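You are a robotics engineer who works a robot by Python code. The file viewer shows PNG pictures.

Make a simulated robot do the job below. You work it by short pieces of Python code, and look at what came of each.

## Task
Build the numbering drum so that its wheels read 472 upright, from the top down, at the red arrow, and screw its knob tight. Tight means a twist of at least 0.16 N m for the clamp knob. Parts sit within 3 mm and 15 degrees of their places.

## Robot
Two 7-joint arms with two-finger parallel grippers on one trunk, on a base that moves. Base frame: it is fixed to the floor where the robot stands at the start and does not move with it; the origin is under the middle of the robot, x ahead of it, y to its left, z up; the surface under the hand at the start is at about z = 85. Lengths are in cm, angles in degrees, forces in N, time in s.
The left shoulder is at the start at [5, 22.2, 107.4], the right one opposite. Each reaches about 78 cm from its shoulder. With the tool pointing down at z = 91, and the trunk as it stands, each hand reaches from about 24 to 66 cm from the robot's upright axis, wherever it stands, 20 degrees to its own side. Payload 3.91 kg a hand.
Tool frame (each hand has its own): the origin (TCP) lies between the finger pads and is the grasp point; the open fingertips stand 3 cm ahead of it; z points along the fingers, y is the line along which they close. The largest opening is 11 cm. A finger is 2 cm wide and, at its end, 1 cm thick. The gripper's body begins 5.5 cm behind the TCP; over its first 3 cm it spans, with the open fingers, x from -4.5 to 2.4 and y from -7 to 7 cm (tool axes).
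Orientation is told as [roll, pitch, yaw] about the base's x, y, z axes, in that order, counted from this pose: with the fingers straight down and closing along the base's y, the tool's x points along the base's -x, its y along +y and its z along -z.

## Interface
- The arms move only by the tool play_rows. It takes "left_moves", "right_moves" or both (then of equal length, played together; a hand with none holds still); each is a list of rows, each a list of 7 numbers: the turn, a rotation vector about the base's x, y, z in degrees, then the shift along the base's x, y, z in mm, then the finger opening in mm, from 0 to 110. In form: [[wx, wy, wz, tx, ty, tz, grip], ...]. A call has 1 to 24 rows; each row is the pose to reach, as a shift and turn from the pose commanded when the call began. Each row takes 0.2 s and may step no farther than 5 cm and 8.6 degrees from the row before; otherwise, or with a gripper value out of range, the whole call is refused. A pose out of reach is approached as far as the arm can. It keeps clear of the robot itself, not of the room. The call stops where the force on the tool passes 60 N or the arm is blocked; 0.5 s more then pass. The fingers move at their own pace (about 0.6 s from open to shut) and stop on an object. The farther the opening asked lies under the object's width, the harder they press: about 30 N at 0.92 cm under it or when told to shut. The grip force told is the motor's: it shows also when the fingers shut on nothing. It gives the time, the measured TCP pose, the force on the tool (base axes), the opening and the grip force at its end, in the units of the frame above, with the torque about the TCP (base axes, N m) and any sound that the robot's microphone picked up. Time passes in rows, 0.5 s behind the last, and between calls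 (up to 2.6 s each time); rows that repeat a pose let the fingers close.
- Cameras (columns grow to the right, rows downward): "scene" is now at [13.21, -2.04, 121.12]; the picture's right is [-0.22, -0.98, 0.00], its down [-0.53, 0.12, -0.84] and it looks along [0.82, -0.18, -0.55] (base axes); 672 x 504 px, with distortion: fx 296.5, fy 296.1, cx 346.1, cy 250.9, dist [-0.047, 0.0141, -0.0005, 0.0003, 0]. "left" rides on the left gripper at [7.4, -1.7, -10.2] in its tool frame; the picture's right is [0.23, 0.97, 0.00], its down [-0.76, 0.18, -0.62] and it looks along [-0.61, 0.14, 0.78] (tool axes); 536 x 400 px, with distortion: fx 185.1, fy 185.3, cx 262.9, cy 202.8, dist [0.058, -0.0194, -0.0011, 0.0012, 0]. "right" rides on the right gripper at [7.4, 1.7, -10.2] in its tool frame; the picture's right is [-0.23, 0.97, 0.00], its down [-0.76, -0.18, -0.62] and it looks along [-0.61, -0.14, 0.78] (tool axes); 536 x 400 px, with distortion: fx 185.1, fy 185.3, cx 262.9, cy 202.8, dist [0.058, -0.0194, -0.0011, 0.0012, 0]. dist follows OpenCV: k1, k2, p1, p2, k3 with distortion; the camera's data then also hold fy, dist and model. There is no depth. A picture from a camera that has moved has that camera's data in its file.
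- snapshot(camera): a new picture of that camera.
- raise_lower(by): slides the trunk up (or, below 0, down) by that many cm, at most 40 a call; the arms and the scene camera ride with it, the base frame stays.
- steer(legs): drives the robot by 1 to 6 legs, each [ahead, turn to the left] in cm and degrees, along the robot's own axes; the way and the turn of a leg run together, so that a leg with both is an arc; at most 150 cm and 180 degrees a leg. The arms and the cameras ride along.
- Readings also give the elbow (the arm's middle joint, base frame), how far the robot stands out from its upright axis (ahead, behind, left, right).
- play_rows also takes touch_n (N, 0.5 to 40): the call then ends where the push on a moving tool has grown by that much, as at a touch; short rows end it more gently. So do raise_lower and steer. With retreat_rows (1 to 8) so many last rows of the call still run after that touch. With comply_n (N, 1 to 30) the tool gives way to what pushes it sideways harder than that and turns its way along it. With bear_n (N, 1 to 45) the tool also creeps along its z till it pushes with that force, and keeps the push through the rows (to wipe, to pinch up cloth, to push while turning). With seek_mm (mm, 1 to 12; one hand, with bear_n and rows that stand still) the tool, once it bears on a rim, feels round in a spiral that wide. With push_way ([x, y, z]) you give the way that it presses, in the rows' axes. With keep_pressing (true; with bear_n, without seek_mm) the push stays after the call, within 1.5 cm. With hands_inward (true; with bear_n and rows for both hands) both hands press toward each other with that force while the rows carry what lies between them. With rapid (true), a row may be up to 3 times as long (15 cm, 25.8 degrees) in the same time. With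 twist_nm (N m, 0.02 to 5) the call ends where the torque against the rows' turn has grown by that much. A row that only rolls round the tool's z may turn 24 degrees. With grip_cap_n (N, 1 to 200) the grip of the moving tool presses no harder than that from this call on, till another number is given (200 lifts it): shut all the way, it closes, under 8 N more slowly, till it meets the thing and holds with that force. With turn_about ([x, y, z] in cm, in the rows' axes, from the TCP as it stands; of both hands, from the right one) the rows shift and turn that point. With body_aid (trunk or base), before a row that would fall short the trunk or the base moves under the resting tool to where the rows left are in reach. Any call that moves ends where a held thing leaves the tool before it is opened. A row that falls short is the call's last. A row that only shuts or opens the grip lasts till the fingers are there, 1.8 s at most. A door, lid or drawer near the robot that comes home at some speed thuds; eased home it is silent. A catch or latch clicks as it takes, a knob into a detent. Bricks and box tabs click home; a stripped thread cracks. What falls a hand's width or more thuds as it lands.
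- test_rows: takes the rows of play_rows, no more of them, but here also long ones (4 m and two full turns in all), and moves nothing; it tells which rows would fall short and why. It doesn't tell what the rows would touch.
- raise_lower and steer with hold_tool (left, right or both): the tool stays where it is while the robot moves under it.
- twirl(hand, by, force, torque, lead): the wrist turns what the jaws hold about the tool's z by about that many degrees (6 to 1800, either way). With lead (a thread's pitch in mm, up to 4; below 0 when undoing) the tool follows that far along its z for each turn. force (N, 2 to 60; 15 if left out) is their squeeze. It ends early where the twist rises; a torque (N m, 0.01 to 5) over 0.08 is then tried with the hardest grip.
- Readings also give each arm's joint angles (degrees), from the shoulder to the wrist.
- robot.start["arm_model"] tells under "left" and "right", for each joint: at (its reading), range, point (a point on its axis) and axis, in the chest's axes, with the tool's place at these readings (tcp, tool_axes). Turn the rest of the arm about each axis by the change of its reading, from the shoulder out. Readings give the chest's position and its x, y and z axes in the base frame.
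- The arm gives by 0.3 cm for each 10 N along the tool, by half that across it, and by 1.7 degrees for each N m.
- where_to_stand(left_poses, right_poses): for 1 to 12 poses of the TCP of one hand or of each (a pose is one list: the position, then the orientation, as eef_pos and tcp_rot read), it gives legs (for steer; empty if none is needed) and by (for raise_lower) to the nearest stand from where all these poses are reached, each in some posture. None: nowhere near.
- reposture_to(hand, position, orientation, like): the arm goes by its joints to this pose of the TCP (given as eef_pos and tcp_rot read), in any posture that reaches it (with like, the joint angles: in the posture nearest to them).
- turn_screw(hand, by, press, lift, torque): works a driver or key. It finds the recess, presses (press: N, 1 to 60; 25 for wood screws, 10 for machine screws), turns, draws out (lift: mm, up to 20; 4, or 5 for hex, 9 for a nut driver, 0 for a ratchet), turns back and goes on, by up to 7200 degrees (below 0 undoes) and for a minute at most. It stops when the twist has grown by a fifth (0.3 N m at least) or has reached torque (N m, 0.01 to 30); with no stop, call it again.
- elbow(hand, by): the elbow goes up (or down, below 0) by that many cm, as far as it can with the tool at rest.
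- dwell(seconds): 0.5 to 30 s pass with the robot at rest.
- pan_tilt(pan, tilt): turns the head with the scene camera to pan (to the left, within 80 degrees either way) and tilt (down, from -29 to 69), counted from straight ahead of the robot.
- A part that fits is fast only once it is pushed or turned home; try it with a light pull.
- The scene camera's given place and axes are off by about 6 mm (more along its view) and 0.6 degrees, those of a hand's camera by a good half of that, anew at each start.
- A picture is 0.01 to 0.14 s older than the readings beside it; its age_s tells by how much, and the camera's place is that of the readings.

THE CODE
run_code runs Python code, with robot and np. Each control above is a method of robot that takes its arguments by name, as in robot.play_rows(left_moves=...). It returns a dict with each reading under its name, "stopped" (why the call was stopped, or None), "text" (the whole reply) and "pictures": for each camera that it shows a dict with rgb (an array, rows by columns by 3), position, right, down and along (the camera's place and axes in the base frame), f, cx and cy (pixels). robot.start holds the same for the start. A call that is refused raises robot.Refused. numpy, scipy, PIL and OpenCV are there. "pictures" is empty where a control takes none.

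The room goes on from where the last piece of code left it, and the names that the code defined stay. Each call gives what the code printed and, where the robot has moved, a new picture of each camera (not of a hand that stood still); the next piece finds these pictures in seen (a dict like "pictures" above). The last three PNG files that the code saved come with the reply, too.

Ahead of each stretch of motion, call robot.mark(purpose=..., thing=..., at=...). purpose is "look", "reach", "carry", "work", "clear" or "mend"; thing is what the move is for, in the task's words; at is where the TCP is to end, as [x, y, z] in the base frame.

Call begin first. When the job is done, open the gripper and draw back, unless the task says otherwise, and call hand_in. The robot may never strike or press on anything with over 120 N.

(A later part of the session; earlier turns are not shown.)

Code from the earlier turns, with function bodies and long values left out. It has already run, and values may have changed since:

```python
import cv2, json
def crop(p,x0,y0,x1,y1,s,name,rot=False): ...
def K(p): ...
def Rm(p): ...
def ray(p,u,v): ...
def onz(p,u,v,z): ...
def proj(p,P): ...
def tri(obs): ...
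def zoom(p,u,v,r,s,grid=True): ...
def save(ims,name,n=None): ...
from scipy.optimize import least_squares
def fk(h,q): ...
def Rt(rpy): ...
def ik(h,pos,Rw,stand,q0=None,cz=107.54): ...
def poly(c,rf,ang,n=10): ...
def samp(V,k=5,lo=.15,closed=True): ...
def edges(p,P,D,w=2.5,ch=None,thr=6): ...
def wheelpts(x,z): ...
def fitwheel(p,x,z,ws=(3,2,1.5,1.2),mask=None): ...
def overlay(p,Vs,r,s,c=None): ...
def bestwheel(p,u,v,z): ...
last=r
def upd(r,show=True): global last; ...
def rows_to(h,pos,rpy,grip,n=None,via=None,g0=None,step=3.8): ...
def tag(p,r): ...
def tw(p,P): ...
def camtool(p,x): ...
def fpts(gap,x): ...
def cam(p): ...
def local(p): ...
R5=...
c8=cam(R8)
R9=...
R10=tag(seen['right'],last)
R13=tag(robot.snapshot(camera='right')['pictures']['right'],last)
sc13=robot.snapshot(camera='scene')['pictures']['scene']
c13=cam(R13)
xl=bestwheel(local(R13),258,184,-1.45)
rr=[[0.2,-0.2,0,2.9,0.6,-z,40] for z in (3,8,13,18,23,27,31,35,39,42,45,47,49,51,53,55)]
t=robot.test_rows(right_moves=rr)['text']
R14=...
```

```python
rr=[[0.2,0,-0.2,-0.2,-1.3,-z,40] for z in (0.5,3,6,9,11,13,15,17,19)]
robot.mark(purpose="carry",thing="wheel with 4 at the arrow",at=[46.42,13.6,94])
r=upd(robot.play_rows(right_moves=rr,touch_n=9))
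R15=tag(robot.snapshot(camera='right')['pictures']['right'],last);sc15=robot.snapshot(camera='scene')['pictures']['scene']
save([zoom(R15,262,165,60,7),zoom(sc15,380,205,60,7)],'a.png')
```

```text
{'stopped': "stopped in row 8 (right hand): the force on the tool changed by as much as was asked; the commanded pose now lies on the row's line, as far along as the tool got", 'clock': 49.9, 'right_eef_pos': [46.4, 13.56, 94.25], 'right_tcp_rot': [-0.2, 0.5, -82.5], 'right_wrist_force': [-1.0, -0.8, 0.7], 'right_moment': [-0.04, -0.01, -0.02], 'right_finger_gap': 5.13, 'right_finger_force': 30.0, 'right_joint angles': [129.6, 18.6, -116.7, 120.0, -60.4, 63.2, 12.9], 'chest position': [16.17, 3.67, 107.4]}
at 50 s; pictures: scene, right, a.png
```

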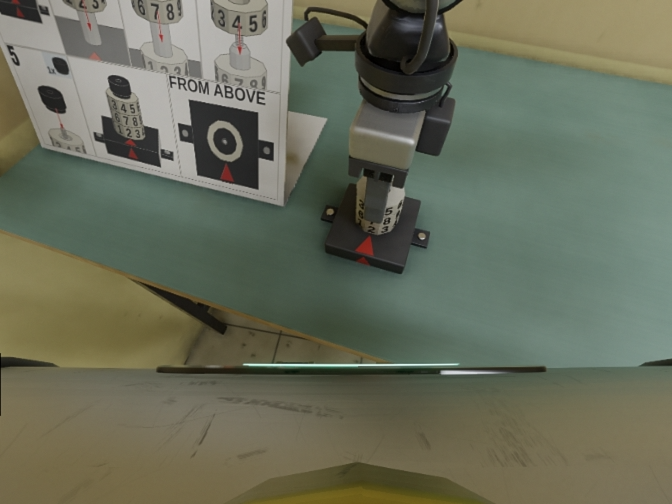

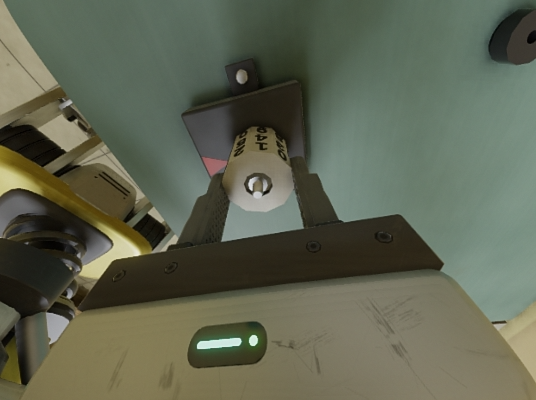

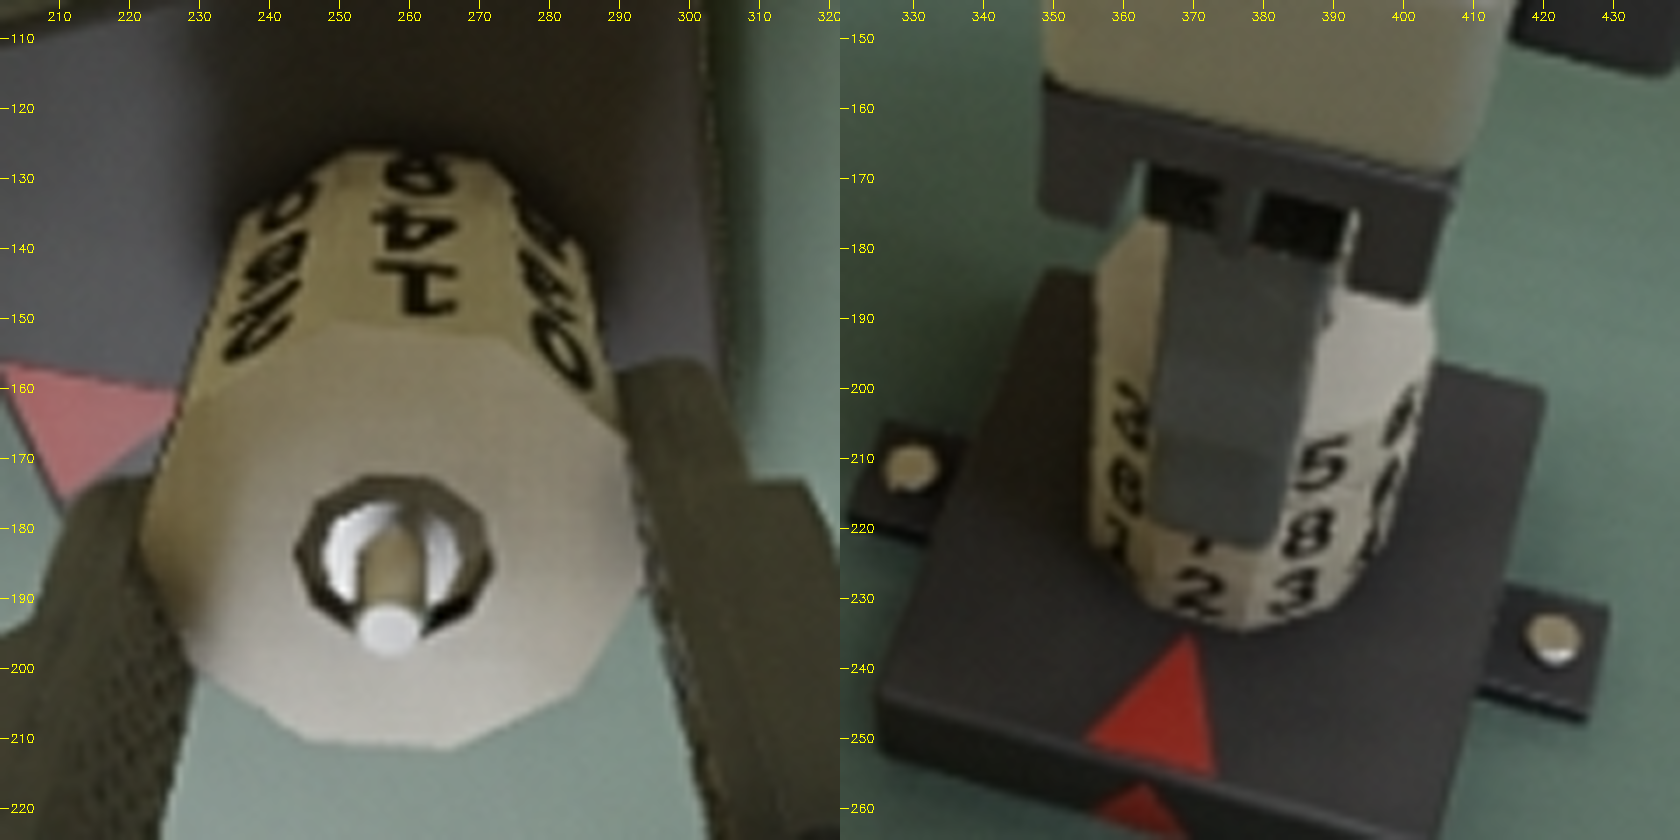

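```python
c15=cam(R15);c10=cam(R10)
def fitknob(p,u,v,z,n=16,angs=(0,7.5,15)):
    q=onz(p,u,v,z);out=[]
    def kp(x):
        a,da=samp(poly([x[0],x[1],z],x[3],x[2],n),4);b,db=samp(poly([x[0],x[1],z],x[4],x[2],n),1,.5)
        return np.r_[a,b],np.r_[da,db]
    for a in angs:
        x=np.array([q[0],q[1],a,1.6,.35])
        for w in (4,2.5,1.5,1.2):
            e,nn,ok,m=edges(p,*kp(x),w,thr=3)
            s=least_squares(lambda y:((proj(p,kp(y)[0])-e)*nn).sum(1)[ok],x,loss='soft_l1',f_scale=.2);x=s.x
        out.append((x,np.mean(np.abs(s.fun)),ok.sum()))
    return min(out,key=lambda t:t[1])
for n in (10,12,14,16,20): print(n,fitknob(c8,482.3,33.3,86.7,n),fitknob(c13,485,35,86.7,n),fitknob(c10,474,57,86.7,n))
x=fitknob(c13,485,35,86.7)[0]
# stud top: where its ray meets the wheel's axis
for p,u,v in [(R15,257.2,194.6),(R14,257.3,186),(R9,256.8,210.2),(R5,256.7,230.6)]:
    o,d=ray(local(p),u,v);t=((-.06 if p is R5 else -.13)-o[0])/d[0];print(o+t*d,p['tp'][2]+(o+t*d)[2])
save([overlay(c13,[poly([x[0],x[1],86.7],x[3],x[2],16),poly([x[0],x[1],85.1],x[3],x[2],16)],40,10),zoom(R13,480,35,40,10)],'a.png')
p=last['right_eef_pos']
rr=rows_to('right',[66.6,20.2,92.5],[0,0,0],56,via=[[p[0],p[1],102],[50,12,102],[66.6,17,101]],g0=72);print(np.round(rr))
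print(robot.test_rows(right_moves=rr)['text'])
```

```text
10 (array([66.44, 20.18,  6.57,  1.73,  0.42]), np.float64(0.21690460317842122), np.int64(47)) (array([66.47, 20.09,  5.54,  1.73,  0.42]), np.float64(0.20933610942518202), np.int64(49)) (array([66.63, 20.26, 15.13,  1.74,  0.41]), np.float64(0.1793490950051646), np.int64(48))
12 (array([66.44, 20.18,  6.46,  1.74,  0.42]), np.float64(0.11139569985521669), np.int64(57)) (array([66.47, 20.1 ,  5.83,  1.74,  0.42]), np.float64(0.10120599709187622), np.int64(57)) (array([66.63, 20.26,  6.42,  1.75,  0.42]), np.float64(0.09900213653498763), np.int64(57))
14 (array([66.44, 20.18, 12.96,  1.74,  0.42]), np.float64(0.19773506946940453), np.int64(67)) (array([66.47, 20.09, 14.91,  1.74,  0.42]), np.float64(0.17794411298949486), np.int64(68)) (array([66.63, 20.26, 14.28,  1.75,  0.42]), np.float64(0.15673568583350406), np.int64(66))
16 (array([66.44, 20.18, 17.05,  1.75,  0.42]), np.float64(0.19898687364879006), np.int64(76)) (array([66.47, 20.09, 14.49,  1.74,  0.42]), np.float64(0.17369615833004362), np.int64(76)) (array([66.63, 20.26, -0.99,  1.75,  0.42]), np.float64(0.1675507658583062), np.int64(77))
20 (array([66.44, 20.18, 14.45,  1.75,  0.42]), np.float64(0.20417386639602889), np.int64(95)) (array([66.47, 20.09, 16.72,  1.75,  0.42]), np.float64(0.17011865738865717), np.int64(97)) (array([66.63, 20.26,  8.84,  1.76,  0.42]), np.float64(0.16452758715796534), np.int64(95))
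[-0.13 -0.02 -0.2 ] 94.05395148222378
[-0.13 -0.03 -1.27] 94.05512357298629
[-0.13 -0.01  1.45] 93.96074383775182
[-0.06  0.01  3.1 ] 93.98600428446514
[[ -0.  -0.   3.   0.  -0.   9.  71.]
 [ -0.  -0.   7.   2.  -1.  24.  70.]
 [ -0.  -0.  12.   8.  -1.  42.  68.]
 [ -0.  -0.  19.  25.  -1.  57.  67.]
 [ -0.  -0.  26.  49.   2.  64.  65.]
 [ -0.  -0.  33.  76.   7.  64.  62.]
 [ -0.  -0.  41. 103.  14.  61.  60.]
 [ -0.  -0.  49. 129.  22.  54.  58.]
 [ -0.  -0.  57. 153.  31.  45.  56.]
 [ -0.  -0.  64. 173.  40.  33.  56.]
 [ -0.  -0.  70. 188.  49.  19.  56.]
 [ -0.  -1.  76. 198.  57.   4.  56.]
 [ -0.  -1.  80. 201.  63.  -9.  56.]
 [ -0.  -1.  82. 202.  66. -18.  56.]]
every row is in reach
at 50 s; pictures: scene, a.png
```

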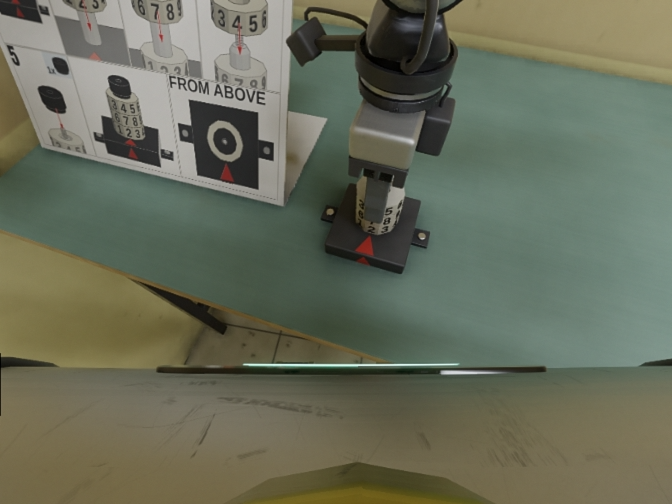

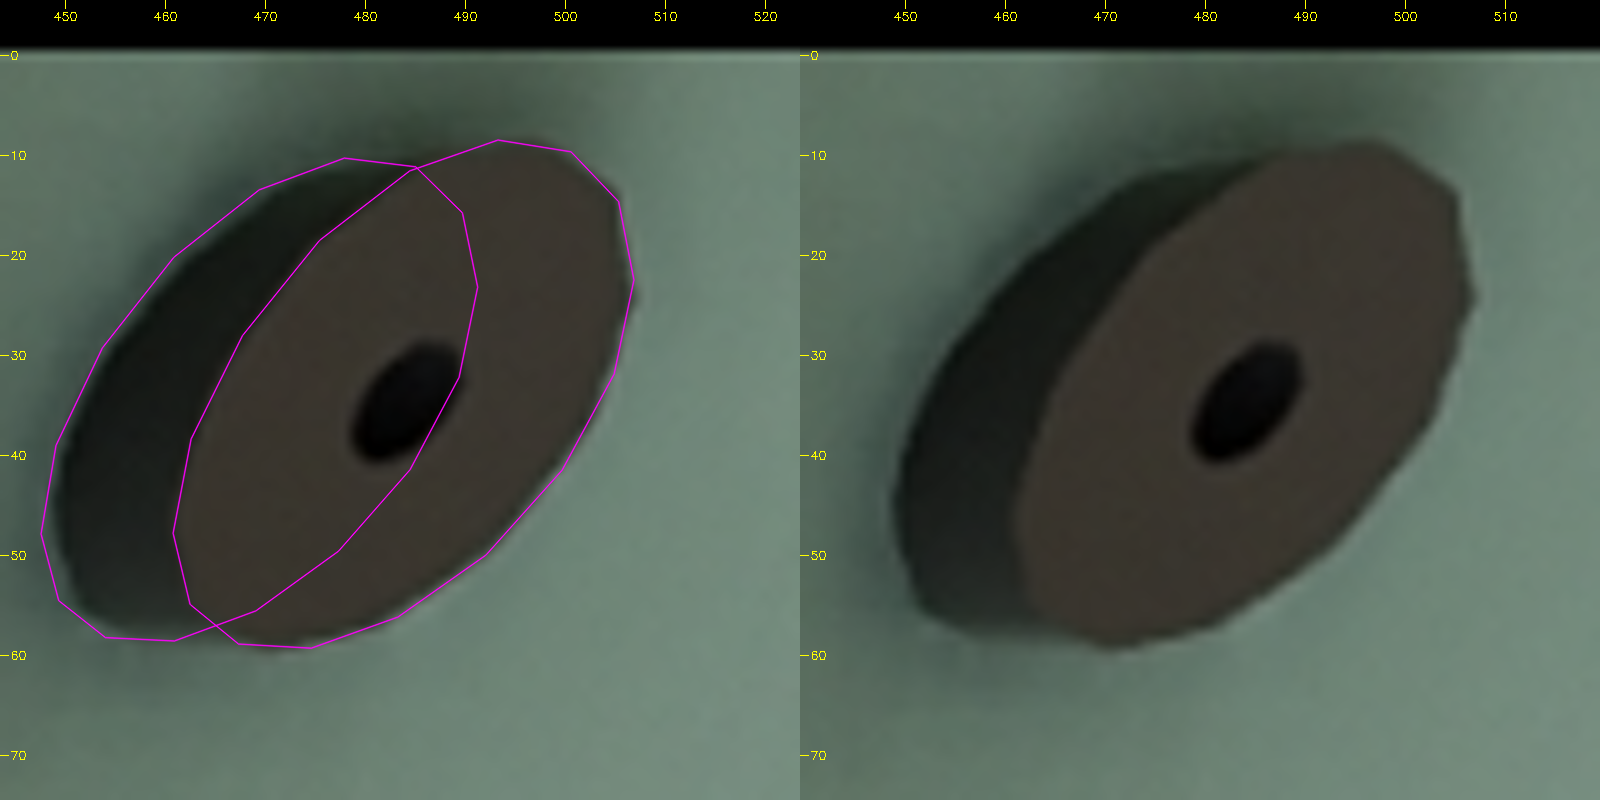

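```python
p=last['right_eef_pos']
rel=[[0,0,0,0,0,-1,40],[0,0,0,0,0,-1,70]]
robot.mark(purpose="clear",thing="wheel with 4 at the arrow",at=[p[0],p[1],p[2]-.1])
r=upd(robot.play_rows(right_moves=rel))
rr=rows_to('right',[66.5,20.15,92],[0,0,6.3],54,via=[[p[0],p[1],102],[50,12,102],[66.6,17,101]],g0=70)
t=robot.test_rows(right_moves=rr)['text'];print(t)
if 'every row' in t:
    robot.mark(purpose="reach",thing="clamp knob",at=[66.5,20.15,92])
    r=upd(robot.play_rows(right_moves=rr))
    R16=tag(robot.snapshot(camera='right')['pictures']['right'],last);sc16=robot.snapshot(camera='scene')['pictures']['scene']
    save([zoom(R16,260,160,50,8),zoom(sc16,378,215,50,8)],'a.png')
```

```text
{'stopped': None, 'clock': 50.6, 'right_eef_pos': [46.46, 13.66, 94.2], 'right_tcp_rot': [-0.1, 0.4, -82.4], 'right_wrist_force': [0.6, -0.4, 0.4], 'right_moment': [0.03, -0.02, 0.01], 'right_finger_gap': 7.01, 'right_finger_force': 0.1, 'right_joint angles': [129.5, 18.5, -116.9, 119.9, -60.6, 63.1, 12.8], 'chest position': [16.17, 3.67, 107.4]}
every row is in reach
{'stopped': None, 'clock': 54.1, 'right_eef_pos': [66.67, 20.09, 91.92], 'right_tcp_rot': [0.1, 0.0, 6.0], 'right_wrist_force': [-0.6, -0.8, -0.7], 'right_moment': [0.01, 0.0, -0.02], 'right_finger_gap': 5.43, 'right_finger_force': 0.1, 'right_joint angles': [104.8, 14.7, -108.1, 70.2, -71.5, 81.8, -108.9], 'chest position': [16.16, 3.72, 107.47]}
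at 54 s; pictures: scene, right, a.png
```

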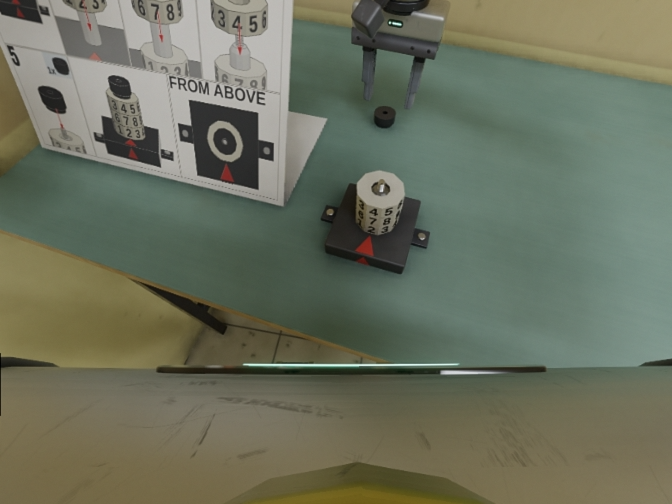

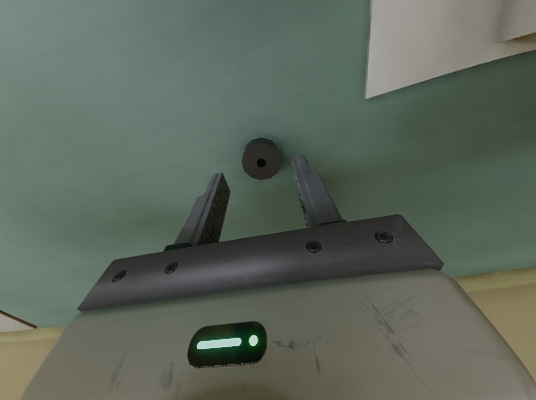

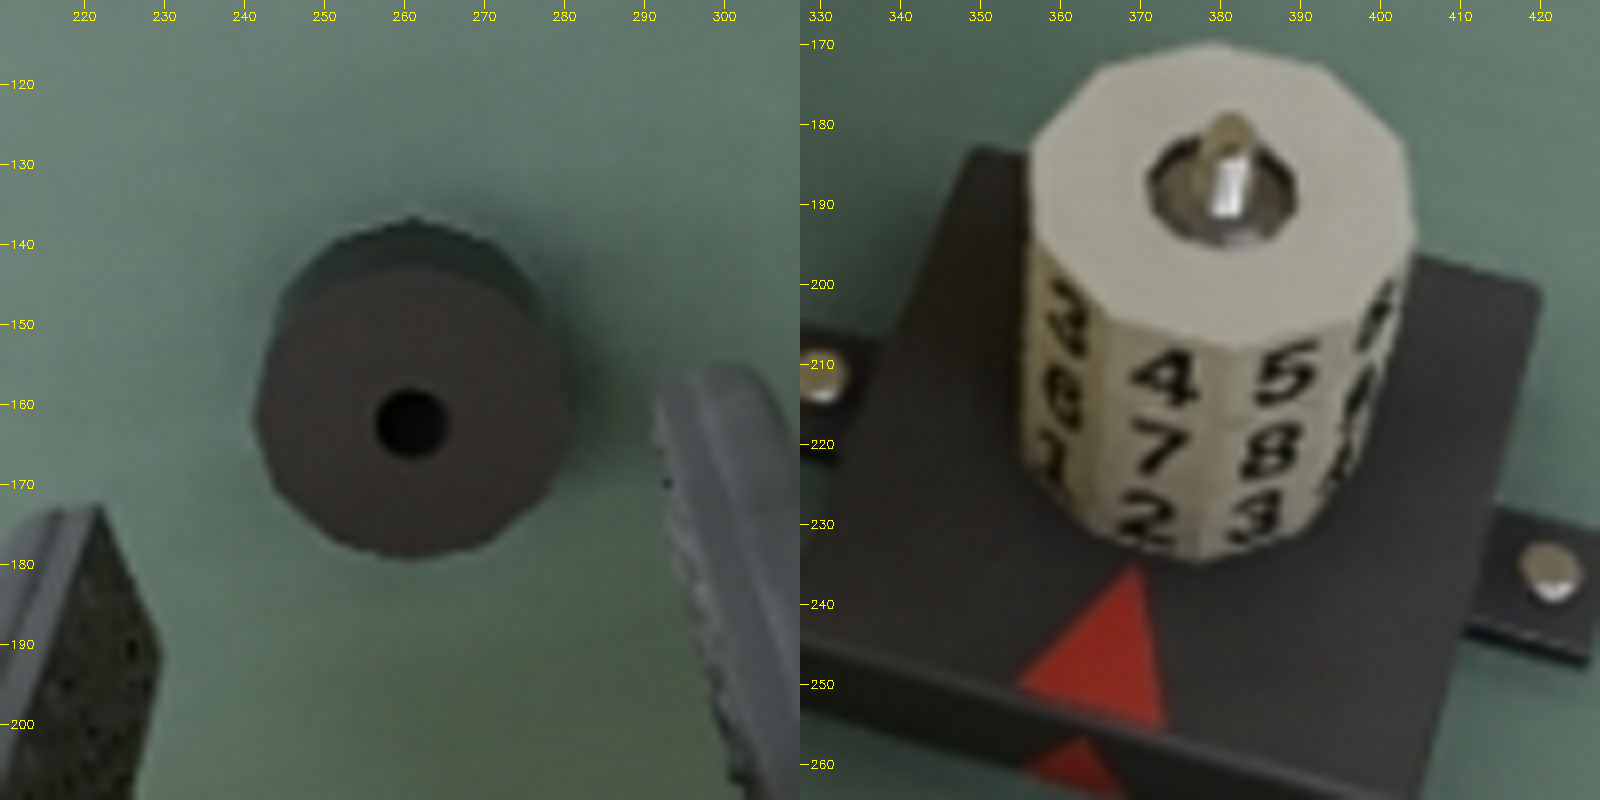

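```python
c16=cam(R16)
for z in (86.5,86.6,86.7,86.8):
    print(z,fitknob(c16,260.8,162.4,z,12)[:2],fitknob(c13,485,35,z,12)[0],fitknob(c10,474,57,z,12)[0],fitknob(cam(R14),521.5,35,z,12)[0])
x=fitknob(c16,260.8,162.4,86.6,12)[0]
save([overlay(c16,[poly([x[0],x[1],86.6],x[3],x[2],12),poly([x[0],x[1],85.1],x[3],x[2],12)],35,12)],'a.png')
```

```text
86.5 (array([66.75, 20.28,  5.58,  1.77,  0.42]), np.float64(0.14093648970943007)) [66.64 20.09  5.74  1.75  0.42] [66.78 20.35  6.35  1.76  0.42] [66.72 20.36  5.29  1.76  0.42]
86.6 (array([66.7 , 20.29,  5.61,  1.76,  0.42]), np.float64(0.1421507622441105)) [66.55 20.09  5.81  1.74  0.42] [66.7  20.3   6.23  1.75  0.42] [66.62 20.36  5.48  1.75  0.42]
86.7 (array([66.65, 20.29,  5.57,  1.75,  0.41]), np.float64(0.14244258192470863)) [66.47 20.1   5.83  1.74  0.42] [66.63 20.26  6.42  1.75  0.42] [66.52 20.37  5.73  1.74  0.42]
86.8 (array([66.6 , 20.3 ,  5.99,  1.74,  0.41]), np.float64(0.13771737822430305)) [66.38 20.1   5.77  1.73  0.41] [66.55 20.22  6.33  1.74  0.41] [66.42 20.37  5.68  1.74  0.42]
at 54 s; pictures: a.png
```

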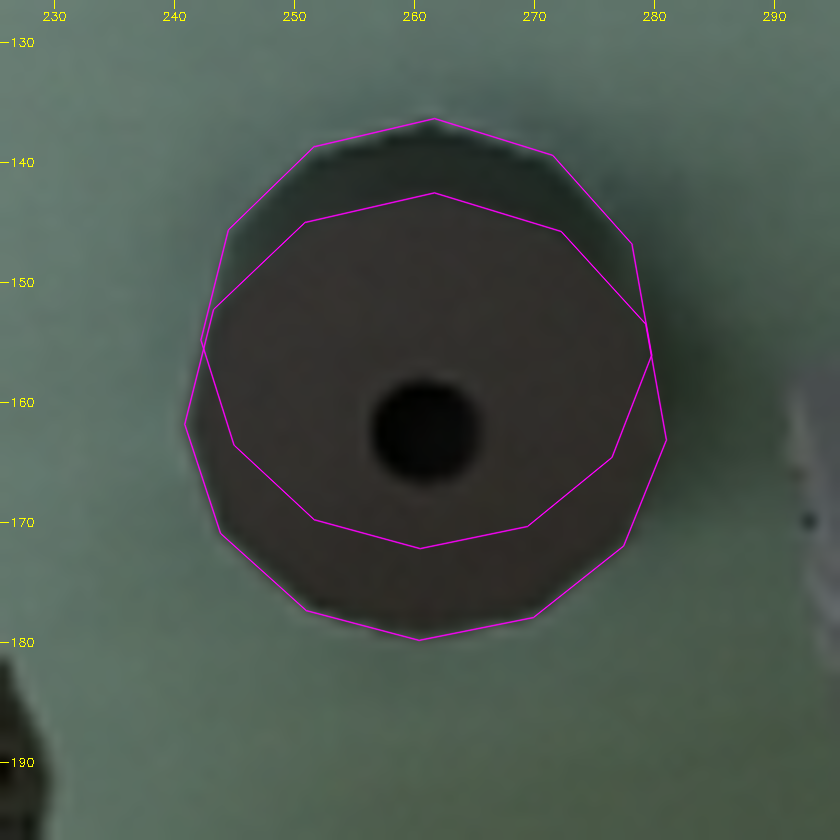

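```python
robot.mark(purpose="reach",thing="clamp knob",at=[66.65,20.29,88.4])
rr=rows_to('right',[66.64,20.29,88.4],[0,0,5.8],50,n=4,g0=54)
rr+=[rr[-1][:6]+[50],rr[-1][:6]+[24]]
r=upd(robot.play_rows(right_moves=rr))
R17=tag(robot.snapshot(camera='right')['pictures']['right'],last)
for z in (-1.5,-1.7,-1.9): print(z,fitknob(local(R17),258,182,z,12))
x=fitknob(local(R17),258,182,-1.7,12)[0]
save([overlay(local(R17),[poly([x[0],x[1],-1.7],x[3],x[2],12),poly([x[0],x[1],-3.2],x[3],x[2],12)],45,9)],'a.png')
```

```text
{'stopped': None, 'clock': 55.8, 'right_eef_pos': [66.6, 20.2, 88.31], 'right_tcp_rot': [0.0, 0.0, 6.1], 'right_wrist_force': [-0.6, -0.6, 0.1], 'right_moment': [0.0, -0.01, -0.01], 'right_finger_gap': 3.35, 'right_finger_force': 28.5, 'right_joint angles': [101.3, 14.4, -109.4, 70.4, -73.8, 78.4, -108.3], 'chest position': [16.16, 3.72, 107.47]}
-1.5 (array([-0.04,  0.01,  1.97,  1.74,  0.42]), np.float64(0.16151561943597484), np.int64(48))
-1.7 (array([ 0.09, -0.03,  2.2 ,  1.77,  0.43]), np.float64(0.1667347489841177), np.int64(49))
-1.9 (array([ 0.21, -0.06,  2.13,  1.8 ,  0.43]), np.float64(0.1655430568208927), np.int64(49))
at 56 s; pictures: scene, right, a.png
```

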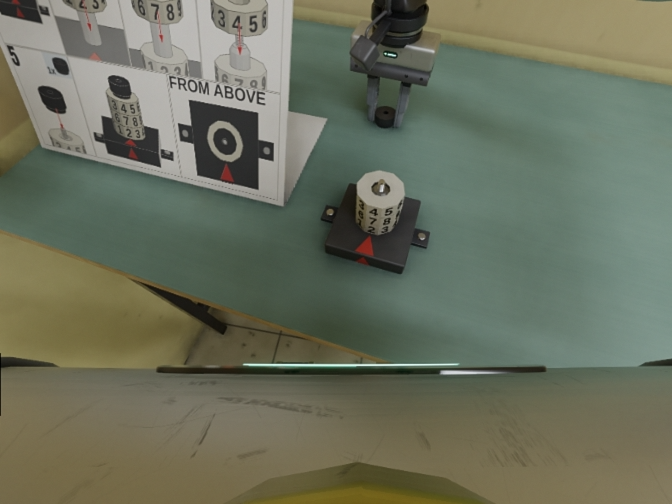

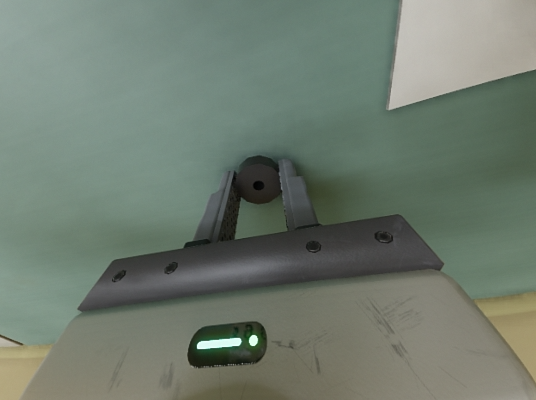

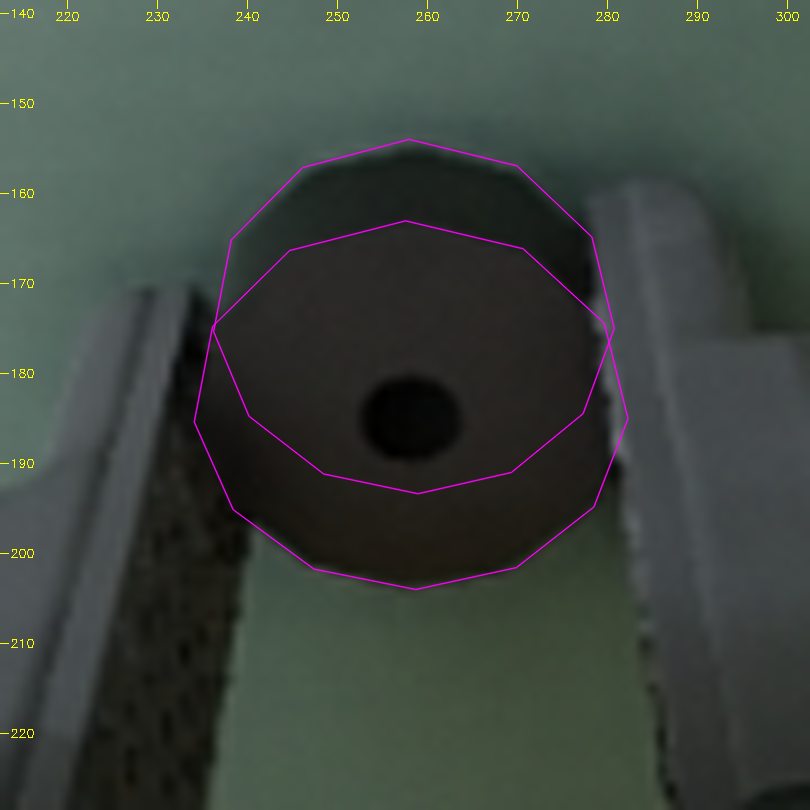

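```python
rr=rows_to('right',[46.44,13.66,97.9],[0,0,70],24,via=[[66.6,19.5,99],[57,13,100.5]]);print(np.round(rr))
t=robot.test_rows(right_moves=rr)['text'];print(t)
if 'every row' in t:
    robot.mark(purpose="carry",thing="clamp knob",at=[46.44,13.66,97.9])
    r=upd(robot.play_rows(right_moves=rr));print(r['text'])
    R18=tag(robot.snapshot(camera='right')['pictures']['right'],last);sc18=robot.snapshot(camera='scene')['pictures']['scene']
    save([zoom(R18,260,155,55,8),zoom(sc18,380,190,55,8)],'a.png')
```

```text
[[   0.    0.    3.   -0.   -1.   12.   24.]
 [   0.    0.    7.   -3.   -4.   31.   24.]
 [   0.    0.   13.  -12.  -11.   55.   24.]
 [   0.    0.   20.  -28.  -21.   78.   24.]
 [   0.    0.   28.  -54.  -34.   95.   24.]
 [   0.    0.   36.  -84.  -47.  104.   24.]
 [   0.    0.   43. -115.  -56.  107.   24.]
 [   0.    0.   51. -145.  -63.  106.   24.]
 [   0.    0.   57. -170.  -65.  102.   24.]
 [   0.    0.   61. -190.  -66.   99.   24.]
 [   0.    0.   64. -202.  -65.   96.   24.]]
every row is in reach
{'stopped': None, 'clock': 58.4, 'right_eef_pos': [46.35, 13.71, 97.91], 'right_tcp_rot': [0.0, 0.2, 69.6], 'right_wrist_force': [0.0, -0.2, -0.7], 'right_moment': [0.01, 0.01, -0.03], 'right_finger_gap': 3.35, 'right_finger_force': 27.9, 'right_joint angles': [114.6, 23.9, -95.2, 117.6, -67.5, 84.4, -133.0], 'chest position': [16.17, 3.68, 107.63]}
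clock: 58.4
left_eef_pos: [28.55, 45.27, 115.94]
left_tcp_rot: [-0.3, -0.1, 43.8]
left_wrist_force: [0.2, 0.4, -0.3]
left_moment: [0.0, -0.01, -0.02]
left_finger_gap: 11.01
left_finger_force: 0.0
left_joint angles: [168.9, 64.4, -127.1, 107.7, -49.6, 115.3, -119.5]
left_elbow: [4.03, 50.95, 121.11]
right_eef_pos: [46.35, 13.71, 97.91]
right_tcp_rot: [0.0, 0.2, 69.6]
right_wrist_force: [0.0, -0.2, -0.7]
right_moment: [0.01, 0.01, -0.03]
right_finger_gap: 3.35
right_finger_force: 27.9
right_joint angles: [114.6, 23.9, -95.2, 117.6, -67.5, 84.4, -133.0]
right_elbow: [57.81, -12.61, 119.13]
right joints allow a turn about the tool's z of: [330.0, -40.0]
trunk travel left (down, up): [-31.7, 16.5]
robot x, y, heading: [16.19, 3.68, 25.2]
stands out: [37.5, 29.3, 55.4, 38.0]
chest position: [16.17, 3.68, 107.63]
chest axes: [[0.9047, 0.4261, 0.0], [-0.4261, 0.9047, 0.0], [0.0, 0.0, 1.0]]
head pan, tilt: [-0.1, 62.0]
at 58 s; pictures: scene, right, a.png
```

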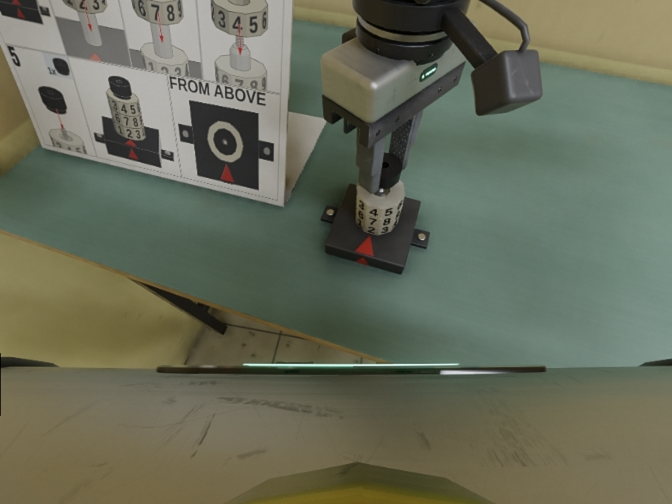

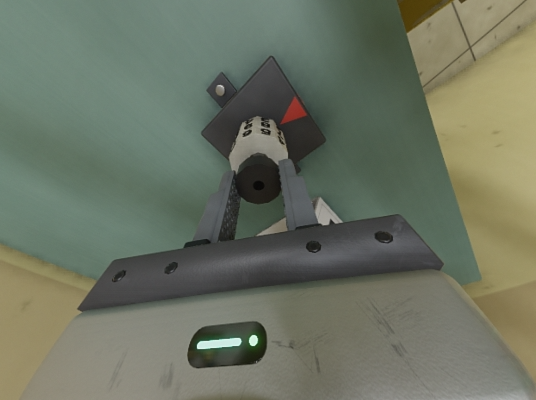

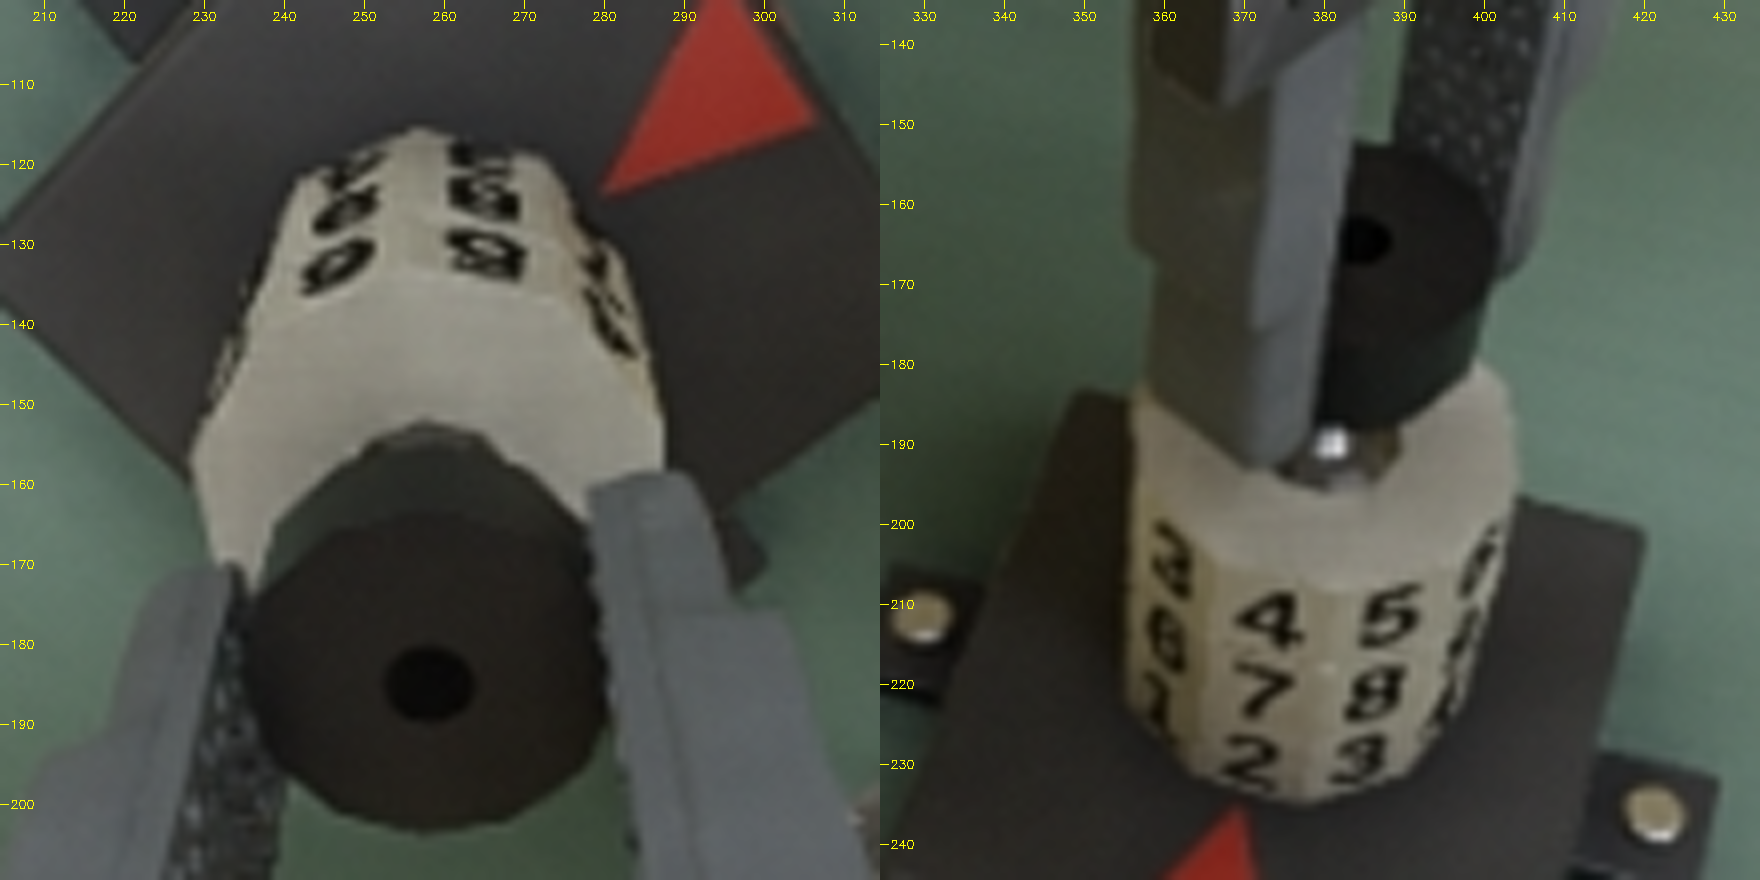

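```python
c18=cam(R18)
kn=onz(c18,258.2,185,97.91-1.6);print('knob',kn)
for z in (92.5,92.7,92.9):
    print(z,fitwheel(c18,[46.4,13.65,187.4,2.57,1.0],z,mask=lambda P:(proj(c18,P)[:,1]<np.where(np.hypot(P[:,0]-46.4,P[:,1]-13.65)>2,np.where(proj(c18,P)[:,0]<250,168,156),154.5))))
q=onz(sc16,380.3,188.3,92.65);xw=fitwheel(sc16,[q[0],q[1],187.4,2.5,1],92.65);print(xw)
print('stud',onz(sc16,381.3,181.3,94.05),'knob',onz(sc18,384.6,164.5,96.31))
q=onz(sc18,380.3,188.3,92.65);print(fitwheel(sc18,xw[0],92.65,ws=(1.5,1.2),mask=lambda P:proj(sc18,P)[:,1]>191))
a=cv2.cvtColor(sc16['rgb'],cv2.COLOR_RGB2GRAY)[205:280,315:440].astype(np.float32);b=cv2.cvtColor(sc18['rgb'],cv2.COLOR_RGB2GRAY)[205:280,315:440].astype(np.float32)
w=cv2.findTransformECC(a,b,np.eye(2,3,dtype=np.float32),cv2.MOTION_TRANSLATION)[1][:,2];print(w,'knob in sc16',onz(sc16,384.6-w[0],164.5-w[1],96.31),sc16['position'])
```

```text
knob [46.35 13.71 96.31]
92.5 (array([ 46.41,  13.75, 187.98,   2.63,   0.99]), np.float64(0.3653794021816382), np.int64(26))
92.7 (array([ 46.35,  13.67, 188.41,   2.6 ,   0.98]), np.float64(0.3674213631730575), np.int64(28))
92.9 (array([ 46.29,  13.59, 187.91,   2.56,   0.96]), np.float64(0.3783249250366924), np.int64(26))
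(array([ 45.93,  13.6 , 187.04,   2.49,   0.96]), np.float64(0.2798848037297491), np.int64(73))
stud [45.68 13.53 94.05] knob [45.85 13.51 96.31]
(array([ 45.9 ,  13.55, 182.92,   2.52,   0.92]), np.float64(0.43569830805756443), np.int64(29))
[-0.02  0.21] knob in sc16 [45.81 13.49 96.31] [ 25.9    8.16 117.08]
at 58 s; pictures: none, as the robot has not moved
```

```python
rr=[[0,0,0,0.6,0.5,-z,24] for z in (2,4,6,7.5,9,10.5,12,13.5,15,16.5,18,19.5,21)]
robot.mark(purpose="carry",thing="clamp knob",at=[46.41,13.76,96.6])
r=upd(robot.play_rows(right_moves=rr,touch_n=4));print(r['text'][-300:])
R19=tag(robot.snapshot(camera='right')['pictures']['right'],last);sc19=robot.snapshot(camera='scene')['pictures']['scene']
save([zoom(R19,260,165,55,8),zoom(sc19,380,190,55,8)],'a.png')
```

```text
{'stopped': "stopped in row 9 (right hand): the force on the tool changed by as much as was asked; the commanded pose now lies on the row's line, as far along as the tool got", 'clock': 60.6, 'right_eef_pos': [46.43, 13.74, 96.67], 'right_tcp_rot': [-0.1, 0.4, 69.6], 'right_wrist_force': [1.0, -2.0, 0.0], 'right_moment': [-0.1, -0.02, 0.01], 'right_finger_gap': 3.34, 'right_finger_force': 27.1, 'right_joint angles': [113.3, 23.5, -96.3, 118.0, -69.3, 83.5, -132.3], 'chest position': [16.18, 3.66, 107.62]}
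 [16.18, 3.66, 107.62]
chest axes: [[0.9047, 0.4261, 0.0], [-0.4261, 0.9047, 0.0003], [0.0001, -0.0002, 1.0]]
head pan, tilt: [-0.1, 62.0]
stopped in row 9 (right hand): the force on the tool changed by as much as was asked; the commanded pose now lies on the row's line, as far along as the tool got
at 61 s; pictures: scene, right, a.png
```

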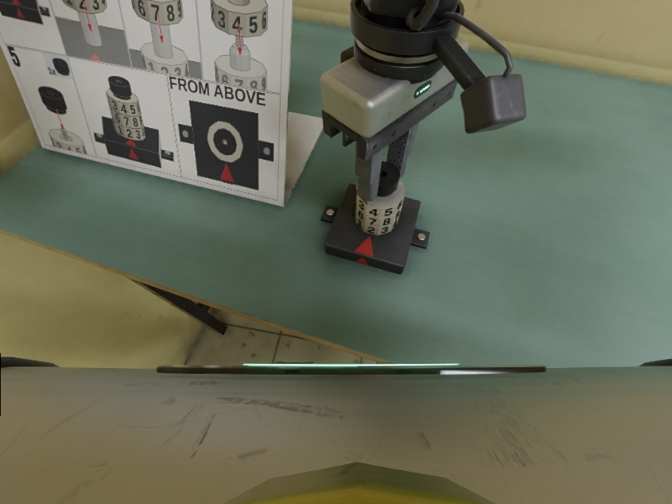

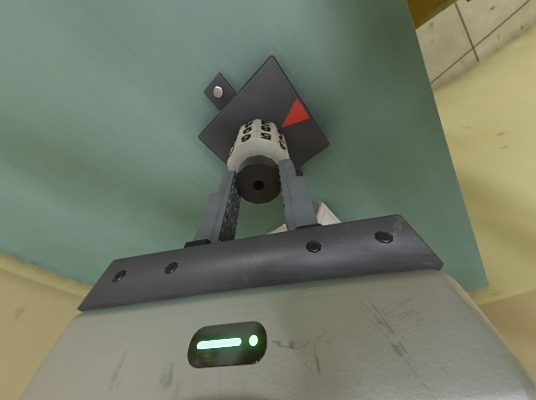

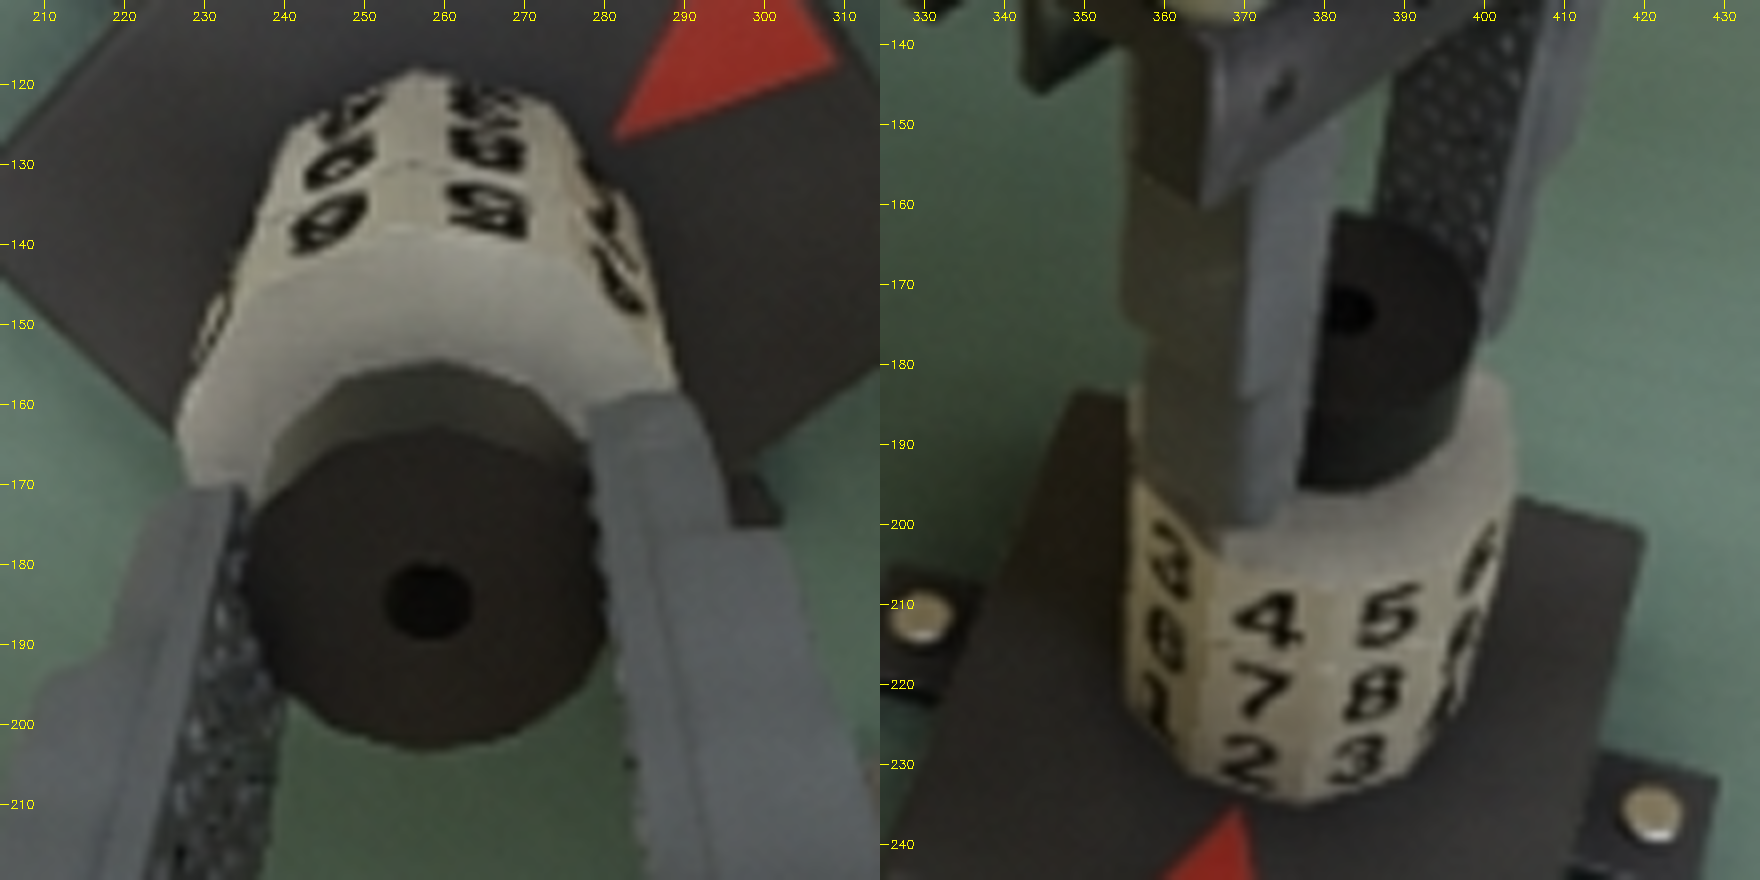

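```python
angs=[0,3,10]+list(range(24,290,18))+[290,297,300]
rr=[[0,0,-a,0.1,-0.5,0,24] for a in angs];print(len(rr),robot.test_rows(right_moves=rr)['text'])
robot.mark(purpose="work",thing="clamp knob",at=[46.44,13.69,96.3])
r=upd(robot.play_rows(right_moves=rr,bear_n=5,twist_nm=0.15));print(r['text'][-600:])
R20=tag(robot.snapshot(camera='right')['pictures']['right'],last);sc20=robot.snapshot(camera='scene')['pictures']['scene']
save([zoom(R20,260,165,55,8),zoom(sc20,380,190,55,8)],'a.png')
```

```text
21 every row is in reach
{'stopped': None, 'clock': 65.2, 'right_eef_pos': [46.36, 13.73, 96.61], 'right_tcp_rot': [0.0, -0.1, 130.0], 'right_wrist_force': [-0.2, -3.3, 3.6], 'right_moment': [0.0, -0.01, 0.04], 'right_finger_gap': 3.29, 'right_finger_force': 26.3, 'right_joint angles': [149.2, 7.8, -131.6, 118.5, -36.2, 51.1, 142.1], 'chest position': [16.15, 3.64, 107.62]}
]
right_tcp_rot: [0.0, -0.1, 130.0]
right_wrist_force: [-0.2, -3.3, 3.6]
right_moment: [0.0, -0.01, 0.04]
right_finger_gap: 3.29
right_finger_force: 26.3
right_joint angles: [149.2, 7.8, -131.6, 118.5, -36.2, 51.1, 142.1]
right_elbow: [46.13, -9.8, 132.21]
right joints allow a turn about the tool's z of: [60.0, -340.0]
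trunk travel left (down, up): [-31.8, 16.5]
robot x, y, heading: [16.19, 3.68, 25.2]
stands out: [37.6, 29.3, 55.4, 31.7]
chest position: [16.15, 3.64, 107.62]
chest axes: [[0.9047, 0.4261, 0.0004], [-0.4261, 0.9047, 0.0003], [-0.0003, -0.0005, 1.0]]
head pan, tilt: [-0.1, 62.0]
at 65 s; pictures: scene, right, a.png
```

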